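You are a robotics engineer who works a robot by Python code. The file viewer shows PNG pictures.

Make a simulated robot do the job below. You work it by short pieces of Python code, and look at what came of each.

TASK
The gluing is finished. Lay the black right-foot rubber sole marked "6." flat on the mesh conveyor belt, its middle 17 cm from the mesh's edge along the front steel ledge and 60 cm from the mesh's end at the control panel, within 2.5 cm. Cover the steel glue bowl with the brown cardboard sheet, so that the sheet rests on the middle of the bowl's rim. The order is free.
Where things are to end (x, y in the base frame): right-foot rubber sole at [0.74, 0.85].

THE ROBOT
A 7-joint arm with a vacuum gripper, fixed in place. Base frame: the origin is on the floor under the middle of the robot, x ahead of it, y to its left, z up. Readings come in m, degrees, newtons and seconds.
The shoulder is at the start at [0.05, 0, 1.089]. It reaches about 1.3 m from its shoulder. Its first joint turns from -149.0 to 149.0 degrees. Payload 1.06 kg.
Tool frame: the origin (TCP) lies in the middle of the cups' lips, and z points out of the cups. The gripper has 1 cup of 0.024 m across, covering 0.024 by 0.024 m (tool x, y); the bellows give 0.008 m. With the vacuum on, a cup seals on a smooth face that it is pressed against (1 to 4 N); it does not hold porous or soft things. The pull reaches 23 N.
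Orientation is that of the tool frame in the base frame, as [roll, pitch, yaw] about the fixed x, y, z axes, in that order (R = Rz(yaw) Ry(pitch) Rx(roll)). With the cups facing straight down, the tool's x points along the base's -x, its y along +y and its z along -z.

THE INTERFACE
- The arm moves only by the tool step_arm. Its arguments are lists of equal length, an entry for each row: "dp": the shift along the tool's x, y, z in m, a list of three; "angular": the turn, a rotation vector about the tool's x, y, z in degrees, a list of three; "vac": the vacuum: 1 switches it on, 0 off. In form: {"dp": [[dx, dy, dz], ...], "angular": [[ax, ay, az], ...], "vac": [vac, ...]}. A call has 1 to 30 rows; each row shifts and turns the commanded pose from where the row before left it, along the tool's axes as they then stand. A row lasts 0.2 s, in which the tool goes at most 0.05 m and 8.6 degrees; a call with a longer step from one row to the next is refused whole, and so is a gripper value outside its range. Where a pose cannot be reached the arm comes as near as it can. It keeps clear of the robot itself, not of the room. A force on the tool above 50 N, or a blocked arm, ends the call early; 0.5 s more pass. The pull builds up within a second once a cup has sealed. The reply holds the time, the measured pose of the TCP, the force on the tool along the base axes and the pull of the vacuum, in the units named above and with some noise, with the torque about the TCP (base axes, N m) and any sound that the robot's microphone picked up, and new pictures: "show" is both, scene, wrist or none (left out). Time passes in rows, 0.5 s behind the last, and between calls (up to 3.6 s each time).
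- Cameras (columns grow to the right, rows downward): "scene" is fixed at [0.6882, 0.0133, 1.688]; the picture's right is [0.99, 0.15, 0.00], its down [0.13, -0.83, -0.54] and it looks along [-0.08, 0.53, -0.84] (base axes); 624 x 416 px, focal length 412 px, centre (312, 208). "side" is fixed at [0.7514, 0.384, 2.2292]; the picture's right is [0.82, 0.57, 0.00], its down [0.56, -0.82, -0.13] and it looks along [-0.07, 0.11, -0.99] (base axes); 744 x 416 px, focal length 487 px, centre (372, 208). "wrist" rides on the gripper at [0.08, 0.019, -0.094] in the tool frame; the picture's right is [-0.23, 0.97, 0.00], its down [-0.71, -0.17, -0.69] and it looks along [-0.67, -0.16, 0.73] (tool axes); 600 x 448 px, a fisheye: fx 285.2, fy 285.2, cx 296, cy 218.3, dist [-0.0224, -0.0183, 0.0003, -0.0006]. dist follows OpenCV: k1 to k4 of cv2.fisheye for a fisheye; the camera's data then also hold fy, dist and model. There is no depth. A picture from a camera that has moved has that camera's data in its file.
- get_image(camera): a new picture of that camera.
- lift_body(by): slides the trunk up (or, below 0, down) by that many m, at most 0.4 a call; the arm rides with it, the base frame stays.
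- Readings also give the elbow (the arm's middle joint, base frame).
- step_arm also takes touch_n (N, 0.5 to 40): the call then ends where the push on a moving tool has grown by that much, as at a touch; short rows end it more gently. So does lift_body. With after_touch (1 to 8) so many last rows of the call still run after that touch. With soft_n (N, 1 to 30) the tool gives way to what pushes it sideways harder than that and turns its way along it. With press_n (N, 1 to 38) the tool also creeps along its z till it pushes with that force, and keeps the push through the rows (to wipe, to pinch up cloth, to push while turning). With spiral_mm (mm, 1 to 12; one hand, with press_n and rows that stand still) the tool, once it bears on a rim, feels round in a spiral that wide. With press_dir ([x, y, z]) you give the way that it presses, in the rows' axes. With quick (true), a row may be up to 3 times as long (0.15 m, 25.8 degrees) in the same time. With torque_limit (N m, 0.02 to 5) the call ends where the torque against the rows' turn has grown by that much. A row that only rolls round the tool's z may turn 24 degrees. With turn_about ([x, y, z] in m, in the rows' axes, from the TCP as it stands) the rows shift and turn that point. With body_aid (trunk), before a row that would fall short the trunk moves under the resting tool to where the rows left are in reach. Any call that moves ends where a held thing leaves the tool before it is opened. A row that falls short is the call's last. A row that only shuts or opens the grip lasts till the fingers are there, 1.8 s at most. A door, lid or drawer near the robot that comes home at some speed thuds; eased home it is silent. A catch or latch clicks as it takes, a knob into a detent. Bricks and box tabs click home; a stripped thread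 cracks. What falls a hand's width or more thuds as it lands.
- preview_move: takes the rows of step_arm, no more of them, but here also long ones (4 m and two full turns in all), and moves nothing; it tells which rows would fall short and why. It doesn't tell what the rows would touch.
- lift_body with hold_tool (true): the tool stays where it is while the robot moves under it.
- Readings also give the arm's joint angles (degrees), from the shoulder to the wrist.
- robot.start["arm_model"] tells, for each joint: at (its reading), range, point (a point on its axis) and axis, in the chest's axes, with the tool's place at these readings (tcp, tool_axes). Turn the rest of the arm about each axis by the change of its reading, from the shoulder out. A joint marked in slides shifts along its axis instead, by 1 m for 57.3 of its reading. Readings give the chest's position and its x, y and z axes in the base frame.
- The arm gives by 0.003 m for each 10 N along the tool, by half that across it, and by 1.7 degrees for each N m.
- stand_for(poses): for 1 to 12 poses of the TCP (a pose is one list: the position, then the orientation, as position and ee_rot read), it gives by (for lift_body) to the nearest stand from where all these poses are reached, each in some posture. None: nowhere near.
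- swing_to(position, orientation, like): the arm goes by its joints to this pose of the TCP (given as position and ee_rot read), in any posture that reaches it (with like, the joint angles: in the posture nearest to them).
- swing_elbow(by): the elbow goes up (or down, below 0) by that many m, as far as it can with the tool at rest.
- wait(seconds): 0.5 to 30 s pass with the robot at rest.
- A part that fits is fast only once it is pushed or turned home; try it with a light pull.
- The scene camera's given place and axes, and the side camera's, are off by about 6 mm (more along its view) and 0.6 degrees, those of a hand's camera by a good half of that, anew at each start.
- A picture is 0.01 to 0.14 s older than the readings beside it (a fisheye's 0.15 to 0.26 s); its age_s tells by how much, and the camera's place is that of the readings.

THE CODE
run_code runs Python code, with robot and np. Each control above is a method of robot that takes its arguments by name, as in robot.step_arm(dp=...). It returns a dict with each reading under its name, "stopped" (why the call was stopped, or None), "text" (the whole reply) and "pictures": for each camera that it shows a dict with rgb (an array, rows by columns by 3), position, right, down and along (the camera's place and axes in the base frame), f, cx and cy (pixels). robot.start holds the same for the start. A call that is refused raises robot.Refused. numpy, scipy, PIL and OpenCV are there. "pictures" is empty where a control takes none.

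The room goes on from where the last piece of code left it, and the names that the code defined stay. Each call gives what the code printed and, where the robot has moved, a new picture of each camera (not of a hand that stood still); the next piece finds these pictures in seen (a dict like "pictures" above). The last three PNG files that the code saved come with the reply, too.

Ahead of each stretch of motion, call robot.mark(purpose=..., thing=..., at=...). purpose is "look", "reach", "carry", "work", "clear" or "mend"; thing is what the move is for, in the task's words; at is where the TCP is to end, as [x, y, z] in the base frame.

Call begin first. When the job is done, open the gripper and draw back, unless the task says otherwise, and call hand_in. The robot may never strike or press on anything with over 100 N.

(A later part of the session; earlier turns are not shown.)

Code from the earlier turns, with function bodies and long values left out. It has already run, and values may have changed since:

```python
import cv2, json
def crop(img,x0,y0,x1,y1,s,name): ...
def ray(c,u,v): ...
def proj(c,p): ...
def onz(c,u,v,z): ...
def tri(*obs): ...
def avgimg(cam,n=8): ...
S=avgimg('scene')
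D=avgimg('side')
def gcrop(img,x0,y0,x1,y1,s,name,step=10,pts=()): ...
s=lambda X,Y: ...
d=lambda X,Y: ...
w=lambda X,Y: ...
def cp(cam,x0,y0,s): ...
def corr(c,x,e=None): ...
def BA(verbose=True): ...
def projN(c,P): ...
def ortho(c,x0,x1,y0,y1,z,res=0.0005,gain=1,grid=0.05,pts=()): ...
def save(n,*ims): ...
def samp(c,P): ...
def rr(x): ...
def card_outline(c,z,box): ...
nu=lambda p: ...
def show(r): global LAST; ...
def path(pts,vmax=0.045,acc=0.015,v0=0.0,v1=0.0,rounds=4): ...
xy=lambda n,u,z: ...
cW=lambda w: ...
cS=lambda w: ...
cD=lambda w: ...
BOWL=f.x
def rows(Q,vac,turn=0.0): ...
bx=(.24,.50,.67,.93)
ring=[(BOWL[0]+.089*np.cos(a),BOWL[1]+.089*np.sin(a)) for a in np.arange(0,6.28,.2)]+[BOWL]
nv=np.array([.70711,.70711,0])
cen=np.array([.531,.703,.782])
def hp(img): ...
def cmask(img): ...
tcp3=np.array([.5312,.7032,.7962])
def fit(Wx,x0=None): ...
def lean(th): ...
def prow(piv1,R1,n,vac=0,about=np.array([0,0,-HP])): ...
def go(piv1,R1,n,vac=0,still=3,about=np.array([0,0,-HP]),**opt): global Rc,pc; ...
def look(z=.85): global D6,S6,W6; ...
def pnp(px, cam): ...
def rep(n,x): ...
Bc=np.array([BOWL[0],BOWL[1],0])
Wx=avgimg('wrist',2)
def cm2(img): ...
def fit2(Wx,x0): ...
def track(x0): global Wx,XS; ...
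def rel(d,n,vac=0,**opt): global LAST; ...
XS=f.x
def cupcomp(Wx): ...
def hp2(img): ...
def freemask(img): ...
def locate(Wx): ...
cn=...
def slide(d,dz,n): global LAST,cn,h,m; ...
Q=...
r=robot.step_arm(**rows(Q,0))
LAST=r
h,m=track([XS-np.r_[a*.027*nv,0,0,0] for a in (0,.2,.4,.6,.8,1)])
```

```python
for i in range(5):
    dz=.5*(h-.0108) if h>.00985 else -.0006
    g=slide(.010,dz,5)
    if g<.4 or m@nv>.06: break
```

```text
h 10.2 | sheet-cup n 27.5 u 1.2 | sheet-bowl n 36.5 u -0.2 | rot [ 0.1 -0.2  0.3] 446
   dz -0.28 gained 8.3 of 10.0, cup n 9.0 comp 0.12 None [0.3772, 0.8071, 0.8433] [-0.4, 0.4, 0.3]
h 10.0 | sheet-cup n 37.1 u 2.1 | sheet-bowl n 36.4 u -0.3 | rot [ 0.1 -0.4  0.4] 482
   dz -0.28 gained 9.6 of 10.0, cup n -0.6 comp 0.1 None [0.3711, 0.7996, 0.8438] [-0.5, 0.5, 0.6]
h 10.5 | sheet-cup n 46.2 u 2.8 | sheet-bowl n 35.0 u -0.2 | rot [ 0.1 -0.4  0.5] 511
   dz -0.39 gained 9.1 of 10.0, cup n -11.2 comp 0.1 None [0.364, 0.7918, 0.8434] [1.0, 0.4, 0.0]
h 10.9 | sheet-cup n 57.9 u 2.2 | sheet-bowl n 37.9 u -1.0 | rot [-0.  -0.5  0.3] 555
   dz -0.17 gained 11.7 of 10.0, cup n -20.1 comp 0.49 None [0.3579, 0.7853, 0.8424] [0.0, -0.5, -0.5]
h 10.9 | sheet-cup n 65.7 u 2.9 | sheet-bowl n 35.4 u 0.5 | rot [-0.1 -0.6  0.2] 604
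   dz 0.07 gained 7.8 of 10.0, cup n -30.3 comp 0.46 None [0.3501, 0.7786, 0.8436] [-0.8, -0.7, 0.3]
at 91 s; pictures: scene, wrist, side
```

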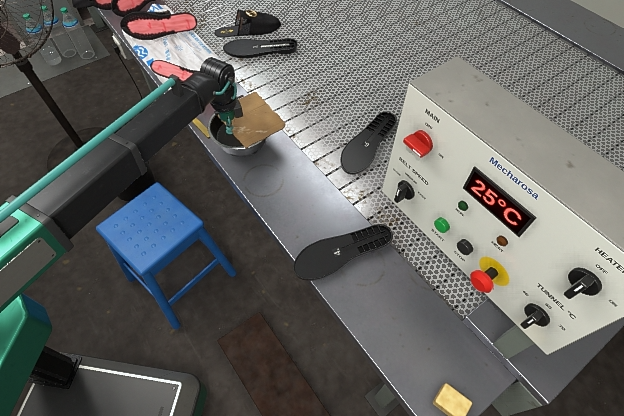

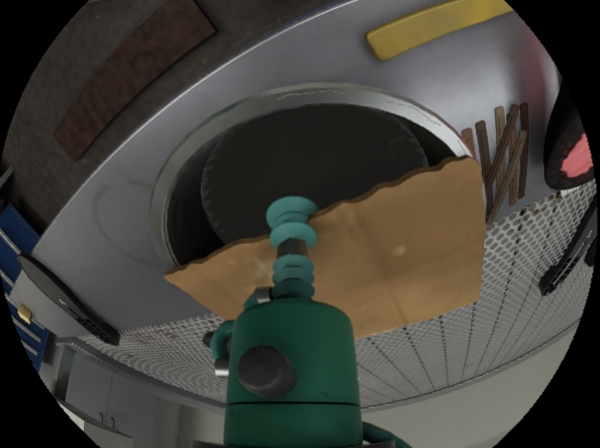

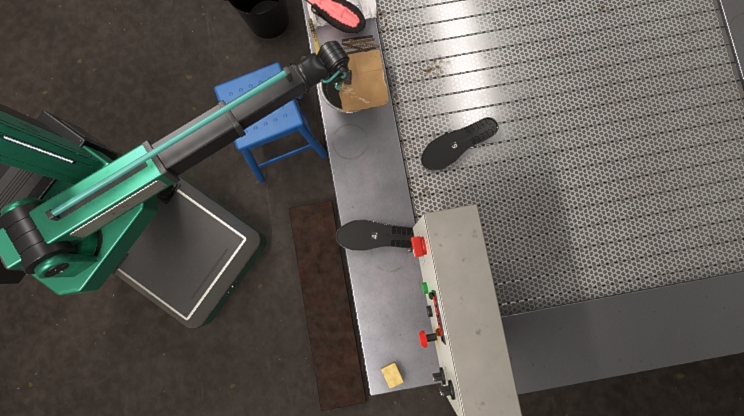

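```python
slide(.011,.0001,5);slide(.012,0.0,5)
save('a.png',cv2.resize(Wx['rgb'][130:310,203:383],None,fx=4,fy=4,interpolation=cv2.INTER_CUBIC))
```

```text
h 10.0 | sheet-cup n 74.9 u 1.3 | sheet-bowl n 33.3 u -0.6 | rot [-0.2 -0.5  0.3] 588
   dz 0.10 gained 9.2 of 11.0, cup n -41.6 comp 0.2 None [0.3418, 0.771, 0.8427] [-0.1, 0.6, -1.1]
h -40.9 | sheet-cup n 157.9 u 39.4 | sheet-bowl n 104.5 u 36.8 | rot [  4.7   0.1 -91.2] 1423
   dz 0.00 gained 83.0 of 12.0, cup n -53.4 comp 0.17 None [0.3339, 0.7622, 0.8439] [-0.5, 0.0, -0.5]
at 94 s; pictures: scene, wrist, side, a.png
```

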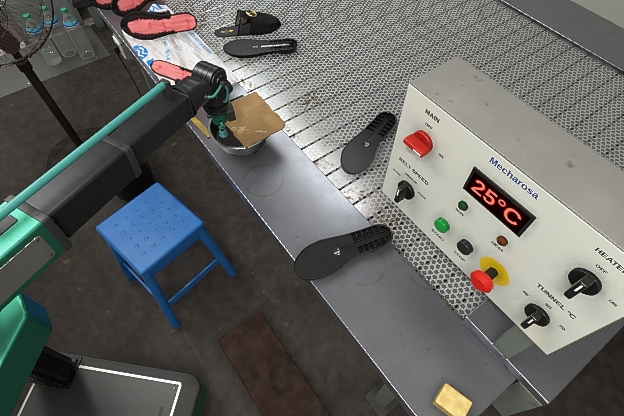

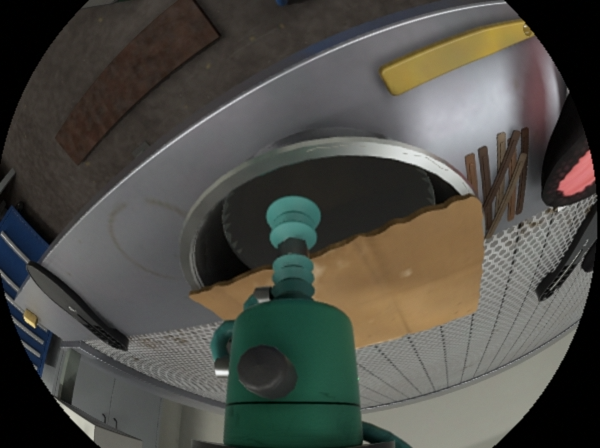

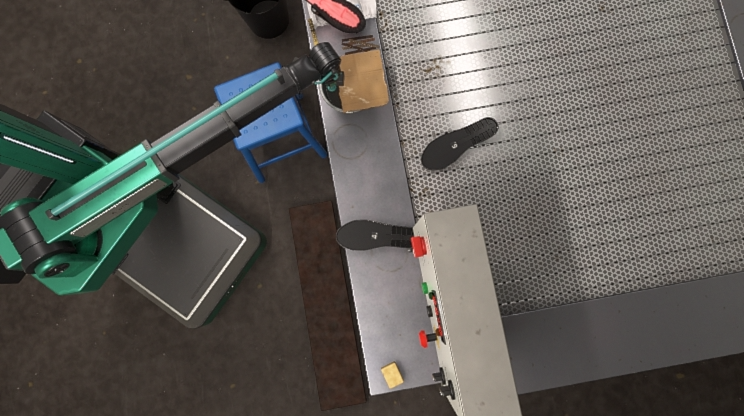

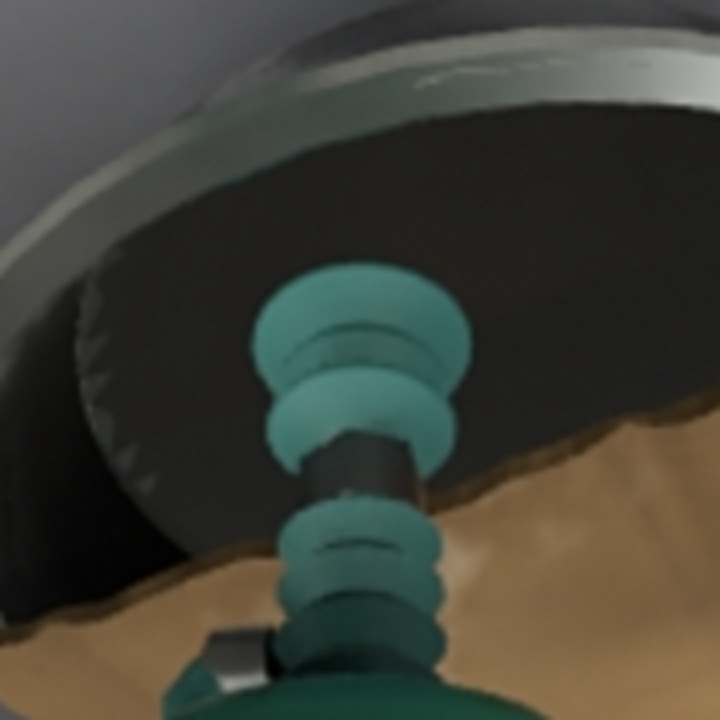

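```python
p0=Bc-.0534*nv+[0,0,.8435]
robot.mark(purpose='mend',thing='brown cardboard sheet',at=(Bc+.012*nv+[0,0,.85]).tolist())
Q=np.vstack([[p0,p0-.002*nv+[0,0,.003],p0-.003*nv+[0,0,.008]],path([p0-.003*nv+[0,0,.014],p0-.003*nv+[0,0,.024],Bc+.012*nv+[0,0,.868],Bc+.012*nv+[0,0,.860]],vmax=.015,acc=.006,v0=.006)])
r=robot.step_arm(**rows(Q,0));show(r)
h,m=track([np.r_[tcp3-cen+a*nv+[0,0,-.006],0,0,0] for a in (.018,.022,.026)])
look()
```

```text
{'stopped': None, 'clock': 96.4, 'position': [0.3798, 0.8078, 0.8594], 'ee_rot': [179.9, 0.1, -150.1], 'ft_force': [-0.3, -1.0, 0.1], 'torque': [0.01, 0.04, -0.02], 'pull': 0.1, 'joint angles': [-67.8, 87.5, 11.4, 11.0, -0.1, -87.4, 38.0]}
["joints allow a turn about the tool's z of: [130.0, -210.0]"]
h -5.6 | sheet-cup n 24.7 u 2.4 | sheet-bowl n 36.0 u -0.4 | rot [ 0.  -0.1  0.2] 457
at 96 s; pictures: scene, wrist, side, a.png, b.png
```

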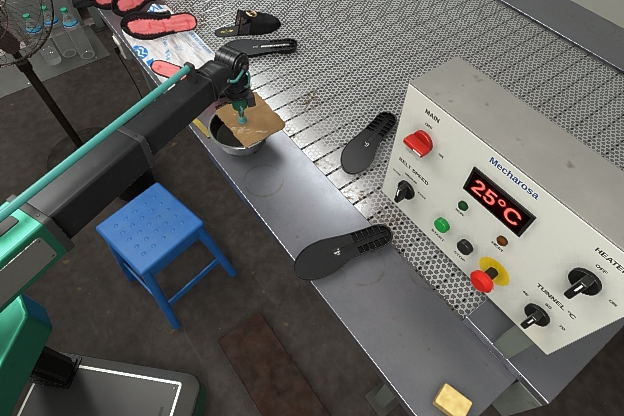

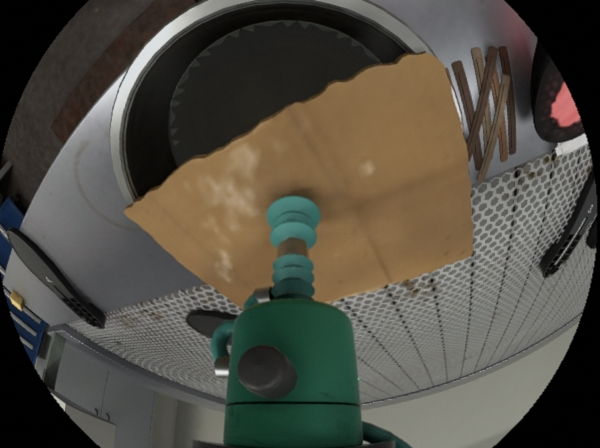

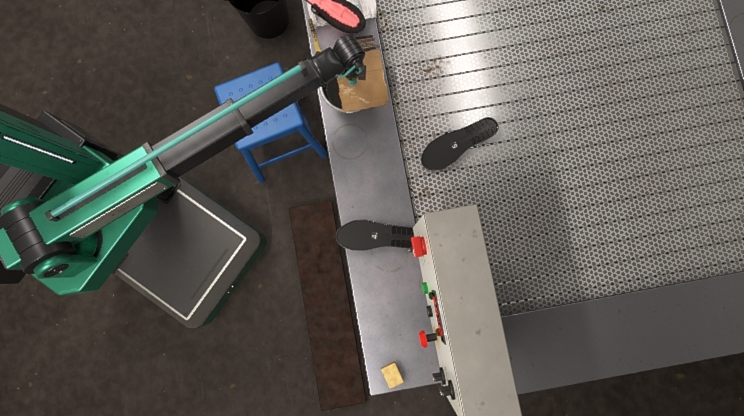

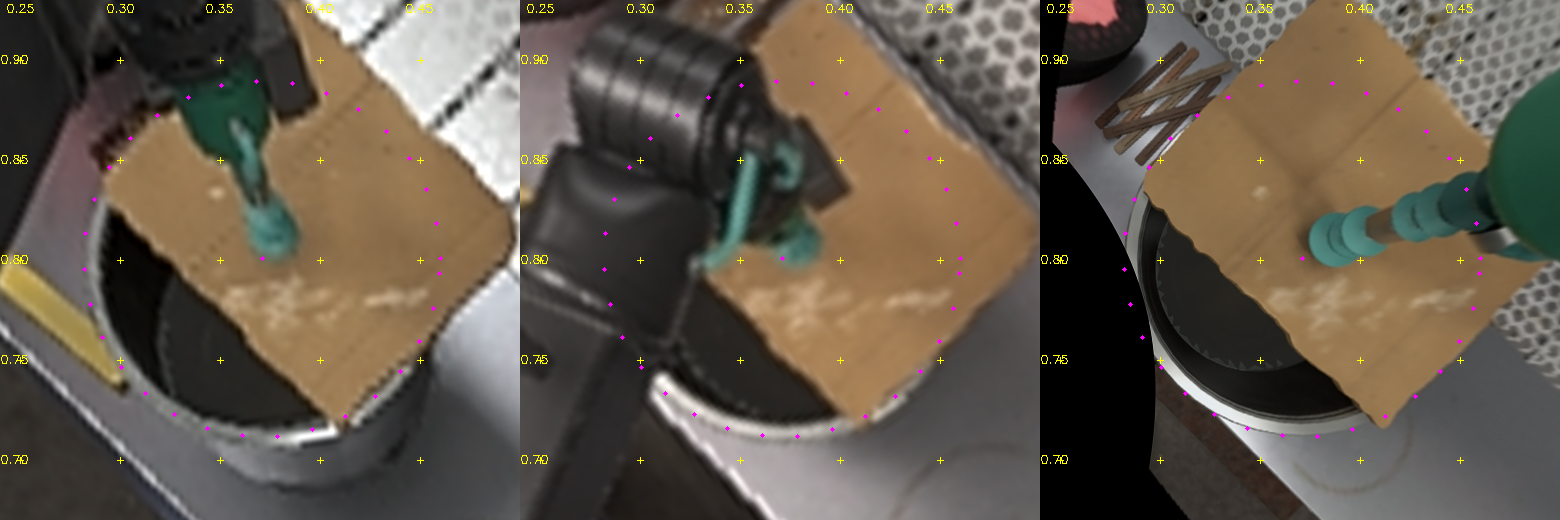

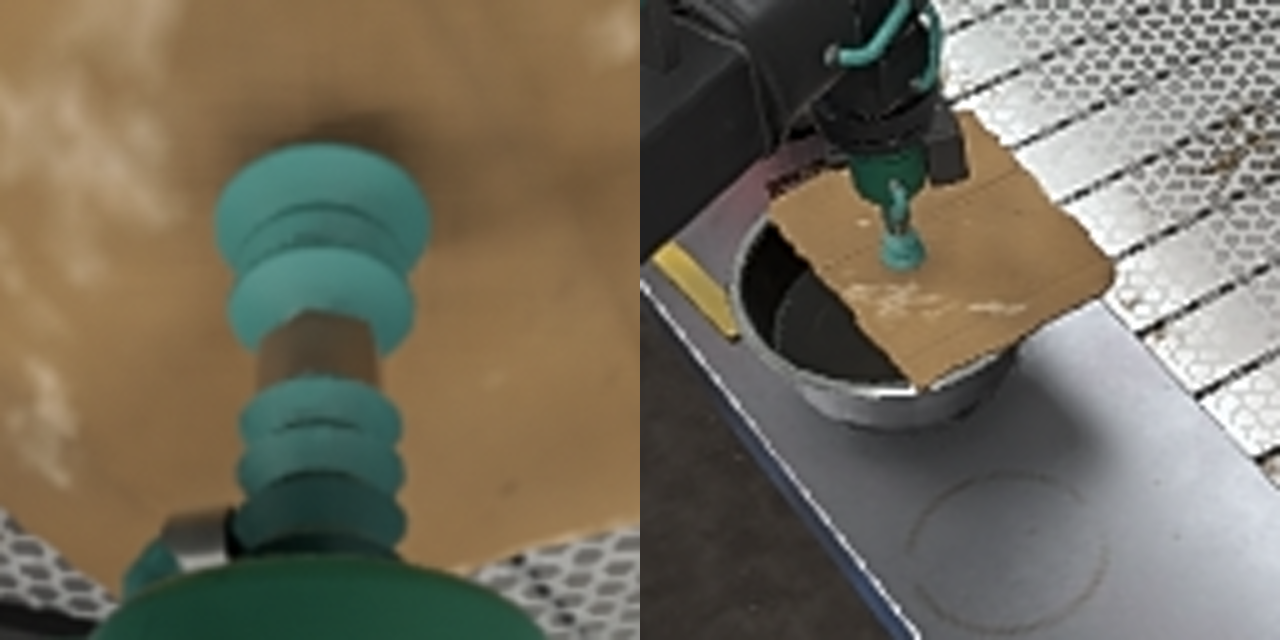

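```python
rel([0,0,-.010],5,touch_n=3);h,m=track([XS+[0,0,.01,0,0,0]]);cc=cupcomp(Wx);print(cc)
robot.mark(purpose='mend',thing='brown cardboard sheet',at=(Bc-.0235*nv+[0,0,.8495]).tolist())
if .8<cc<3.5:
    rel(-.018*nv,7);h,m=track([XS+np.r_[a*.018*nv,0,0,0] for a in (0,.33,.66,1)]);print(cupcomp(Wx))
look()
```

```text
None [0.3798, 0.8067, 0.8515] [0.9, 0.3, 2.4] 0.0
h 3.8 | sheet-cup n 23.7 u 2.4 | sheet-bowl n 34.2 u -1.2 | rot [ 0.1 -0.2  0.2] 404
2.61
None [0.3667, 0.7949, 0.8506] [0.1, -0.2, 2.4] 0.0
h 4.3 | sheet-cup n 24.1 u 2.4 | sheet-bowl n 17.0 u -0.3 | rot [ 0.1 -0.2  0.2] 352
2.98
at 100 s; pictures: scene, wrist, side, a.png, b.png
```

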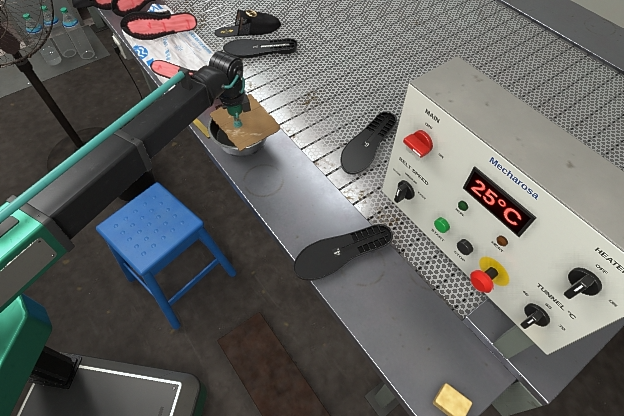

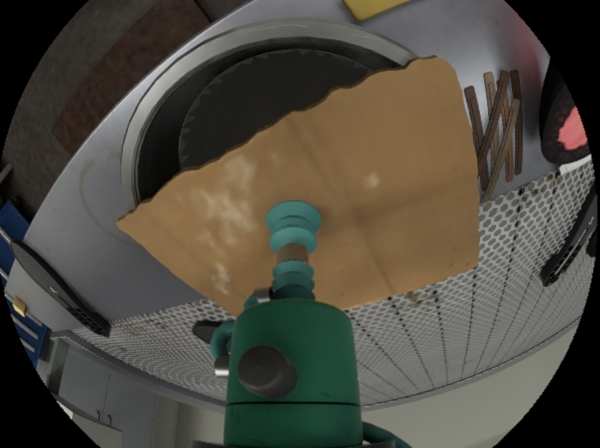

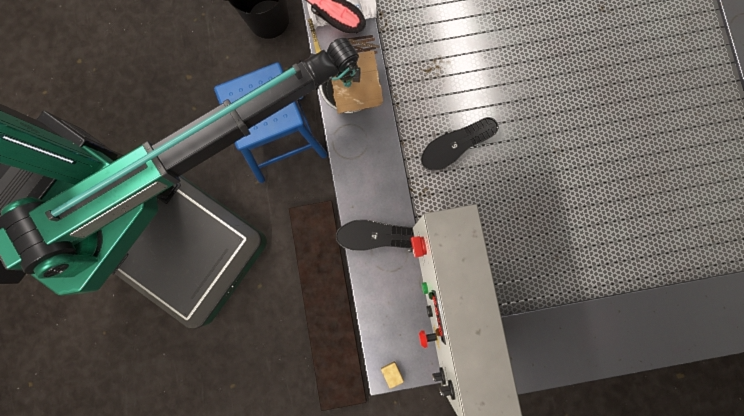

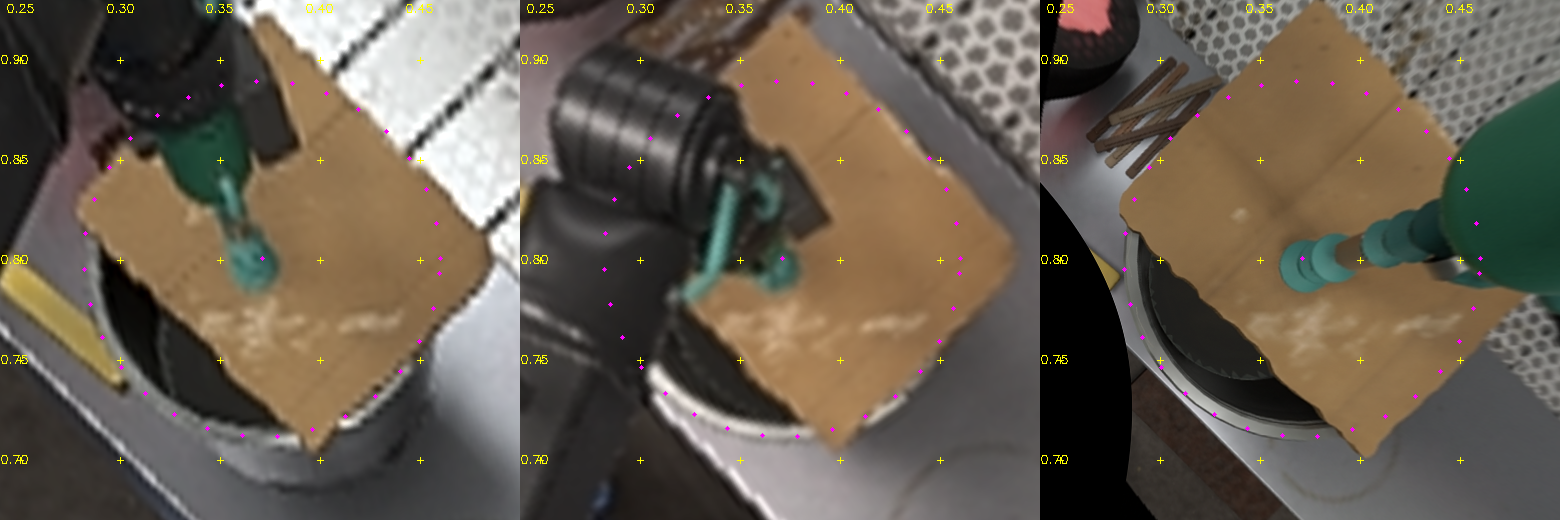

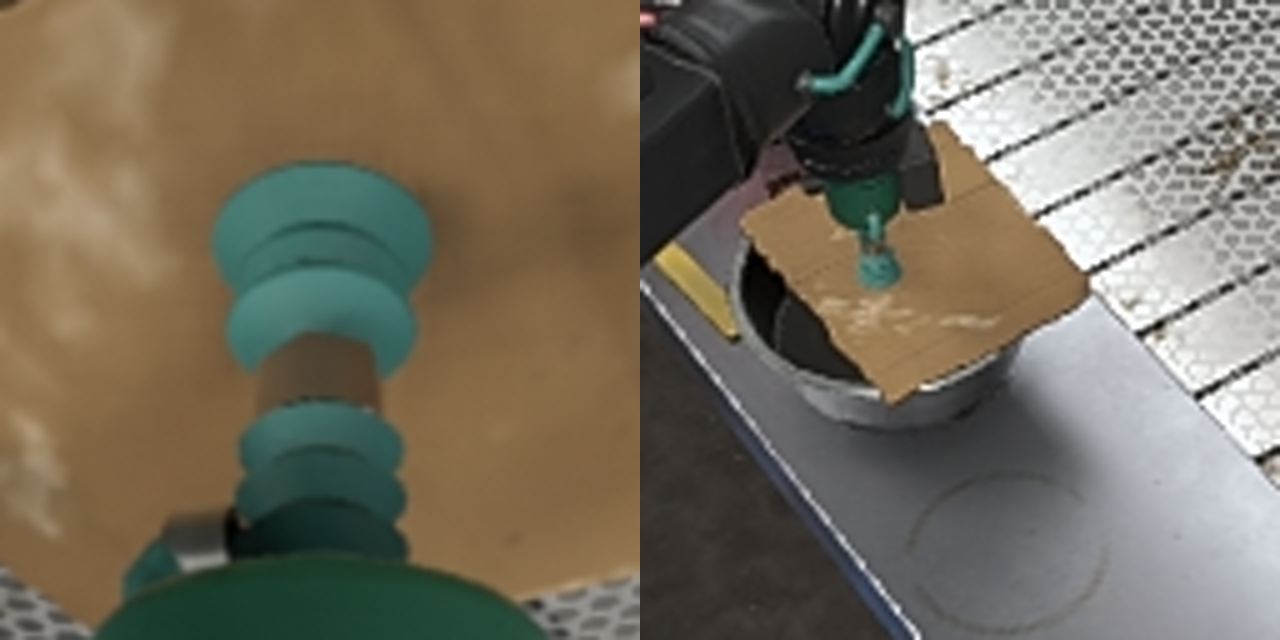

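```python
rel(-.018*nv,7)
robot.mark(purpose='clear',thing='brown cardboard sheet',at=(np.array(LAST['position'])+[0,0,.015]).tolist())
rel([0,0,.015],4);h,m=track([XS-[0,0,.015,0,0,0],XS]);look(.851)
```

```text
None [0.3532, 0.7832, 0.8508] [0.3, 0.2, 1.8] 0.1
None [0.3544, 0.783, 0.8651] [-0.4, 0.1, 0.1] 0.1
h -9.8 | sheet-cup n 25.4 u 2.0 | sheet-bowl n 1.2 u -0.4 | rot [-0.  -0.1 -0.1] 299
at 103 s; pictures: scene, wrist, side, a.png, b.png
```

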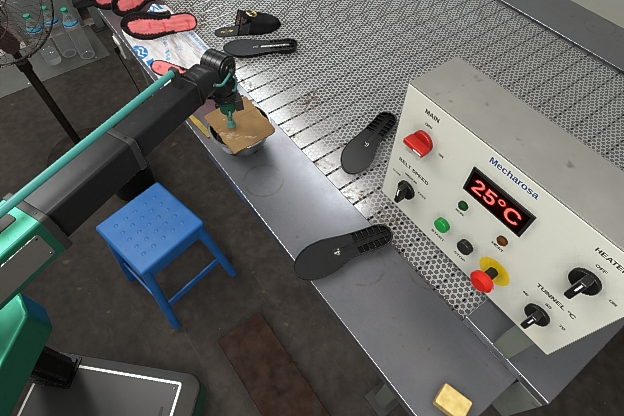

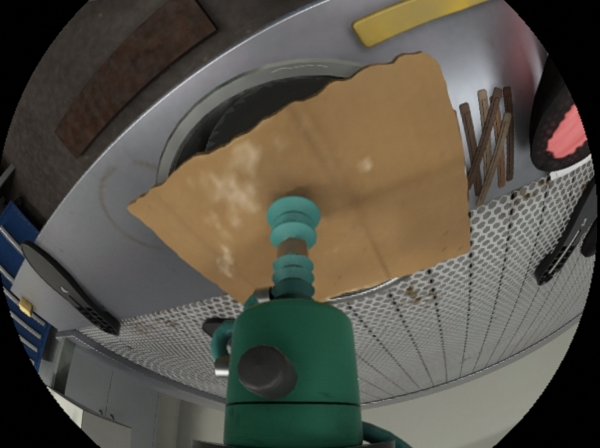

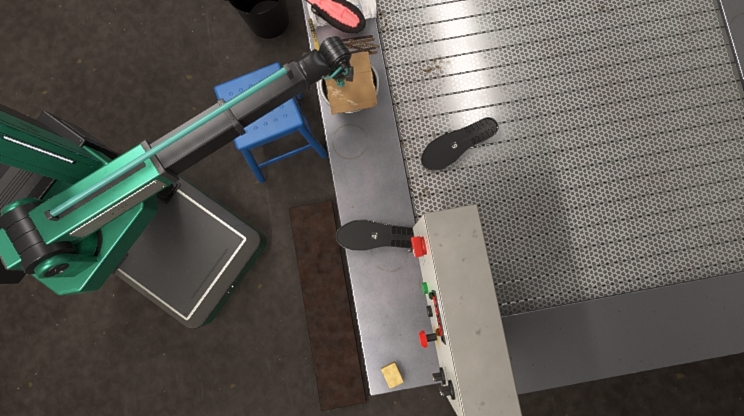

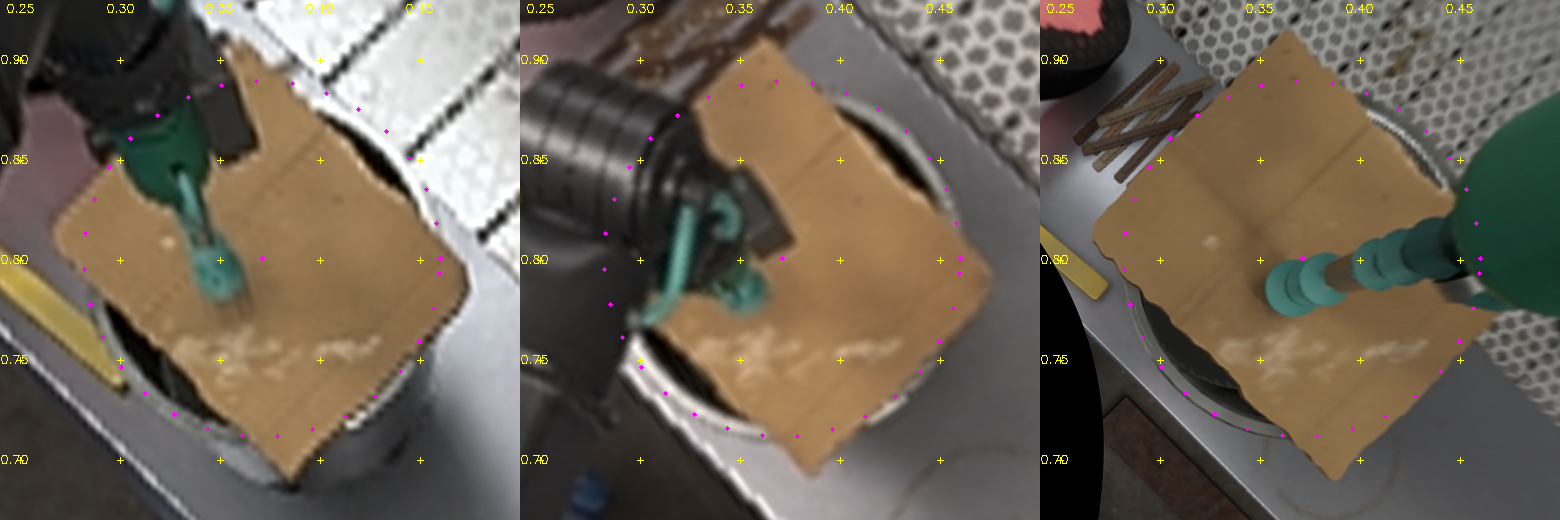

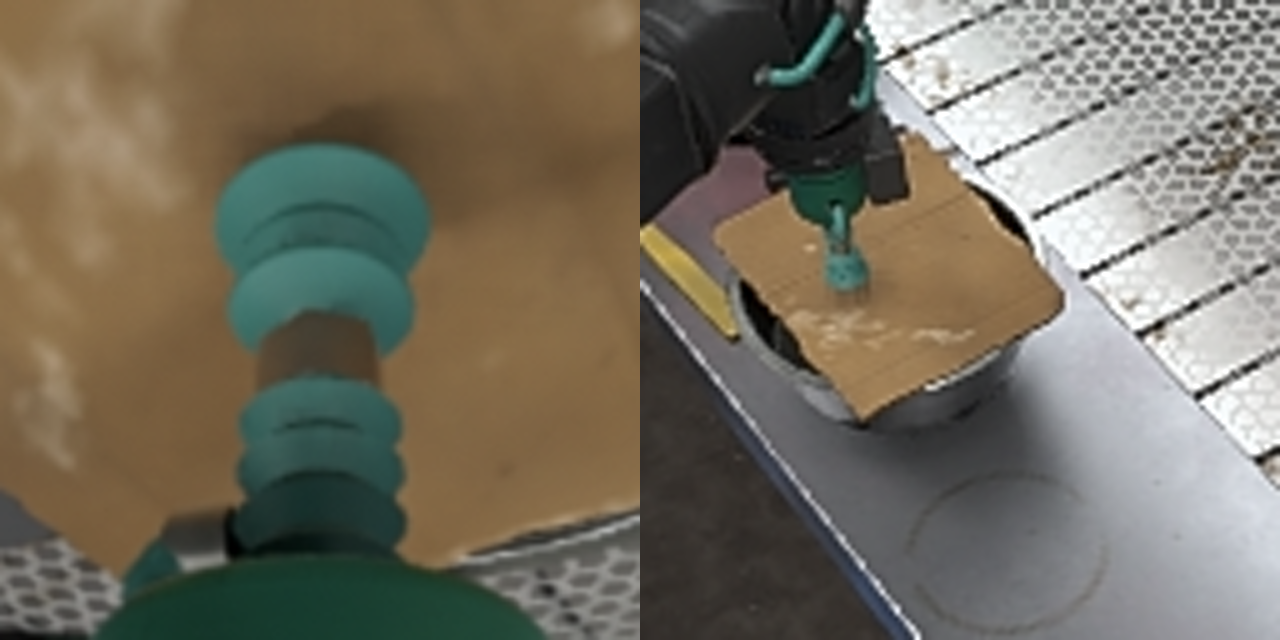

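```python
cur=np.array(LAST['position']);goal=np.array([.26,.65,.99])
robot.mark(purpose='clear',thing='brown cardboard sheet',at=goal.tolist())
r=robot.step_arm(**rows(path([cur,cur+[0,0,.06],goal],vmax=.045,acc=.012),0));show(r)
W6=avgimg('wrist',4);S6=avgimg('scene',6);D6=avgimg('side',6)
save('a.png',*[ortho(c,*bx,.852,pts=ring) for c in (cS(S6),cD(D6),cW(W6))])
print([card_outline(c,.852,bx) for c in (cS(S6),cD(D6))],BOWL)
im=ortho(cD(D6),.62,.86,.70,1.0,.787,grid=0);mm=cv2.morphologyEx((im.mean(2)<85).astype(np.uint8),cv2.MORPH_OPEN,np.ones((25,25)))
ct=max(cv2.findContours(mm,cv2.RETR_EXTERNAL,cv2.CHAIN_APPROX_NONE)[0],key=cv2.contourArea);M=cv2.moments(ct);rc=cv2.minAreaRect(ct)
print('sole box middle',.62+rc[0][0]*.0005,1-rc[0][1]*.0005,'centroid',.62+M['m10']/M['m00']*.0005,1-M['m01']/M['m00']*.0005)
save('c.png',np.clip(np.abs(D6['rgb'].astype(int)-D['rgb'])*3,0,255).astype(np.uint8),np.clip(np.abs(S6['rgb'].astype(int)-S['rgb'])*3,0,255).astype(np.uint8))
```

```text
{'stopped': None, 'clock': 104.8, 'position': [0.2599, 0.6508, 0.9885], 'ee_rot': [179.9, 0.2, -150.1], 'ft_force': [-0.3, -0.1, 0.8], 'torque': [0.03, -0.03, -0.01], 'pull': 0.1, 'joint angles': [-72.1, 97.7, 6.2, 5.8, -0.1, -97.6, 42.2]}
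["joints allow a turn about the tool's z of: [130.0, -210.0]"]
[(array([0.3696, 0.8016]), array([0.3681, 0.8033]), array([0.1897, 0.1526]), 43.2), (array([0.3653, 0.8107]), array([0.3633, 0.8237]), array([0.2278, 0.1781]), 42.1)] [0.37082248 0.8007755  0.84554262 0.08125373]
sole box middle 0.7344486312866211 0.8543629760742187 centroid 0.7355550256229869 0.8449709307271227
at 105 s; pictures: scene, wrist, side, a.png, c.png
```

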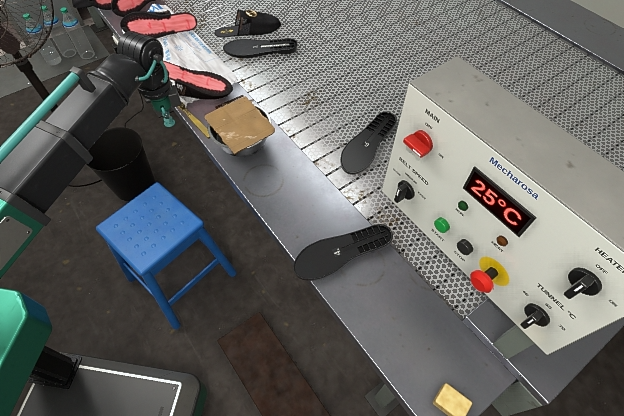

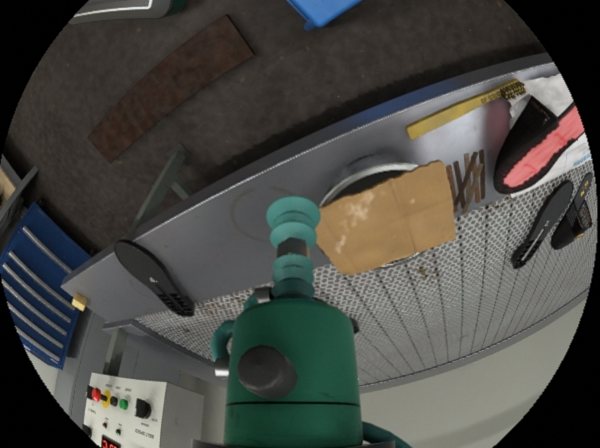

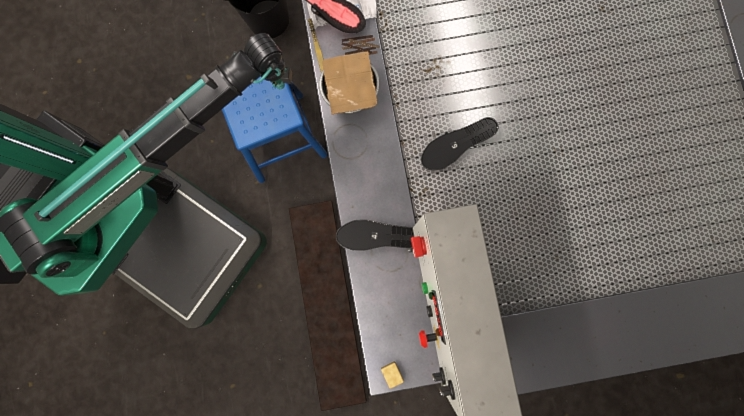

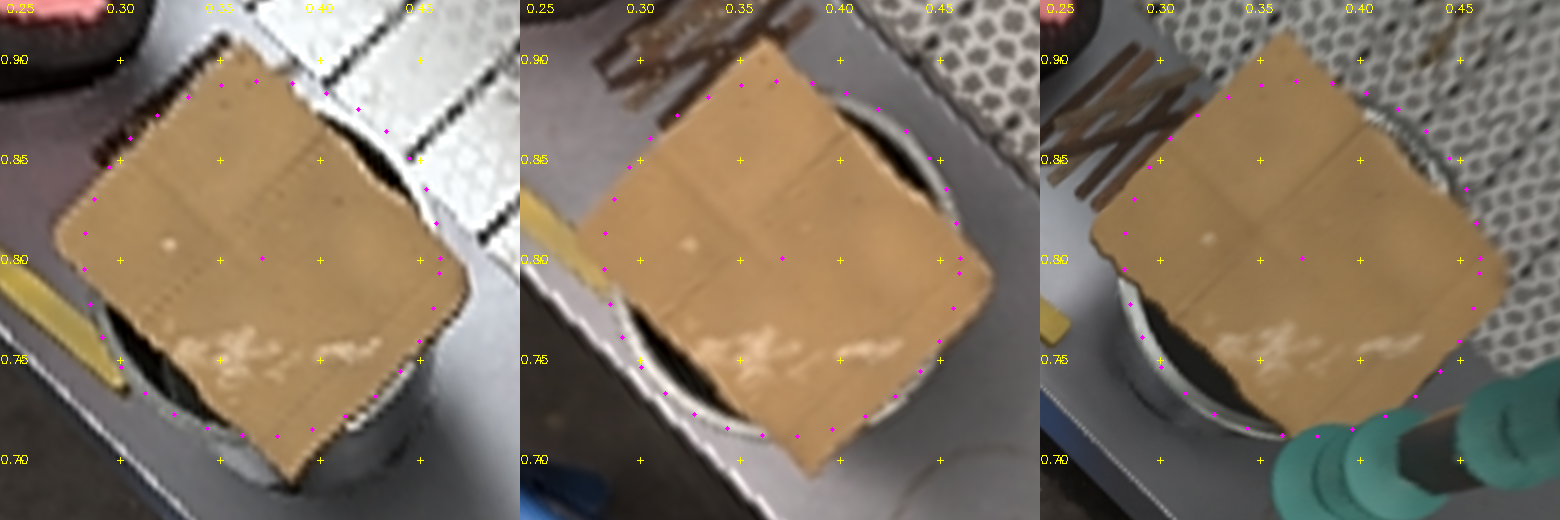

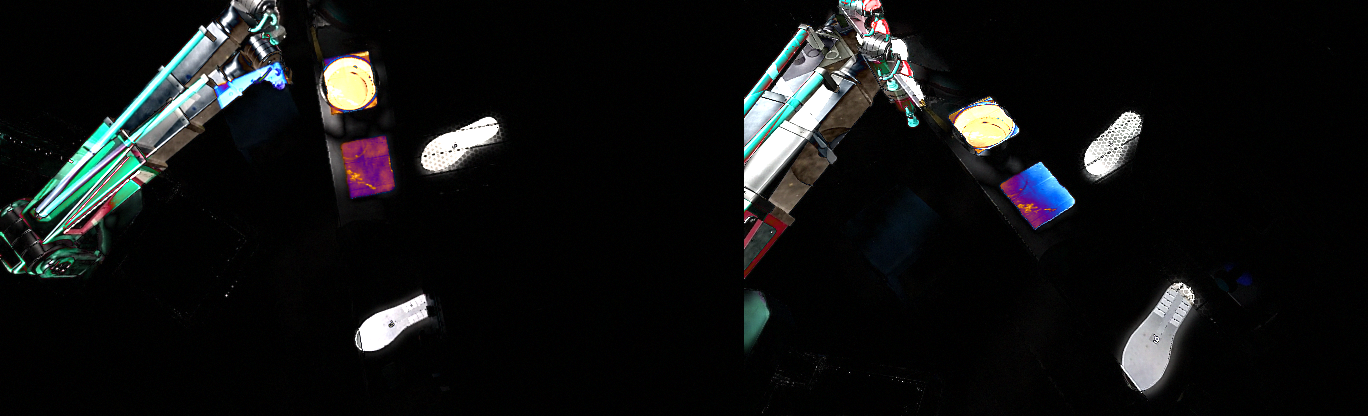

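Request:
hand_in()

```text
Handed in.
```

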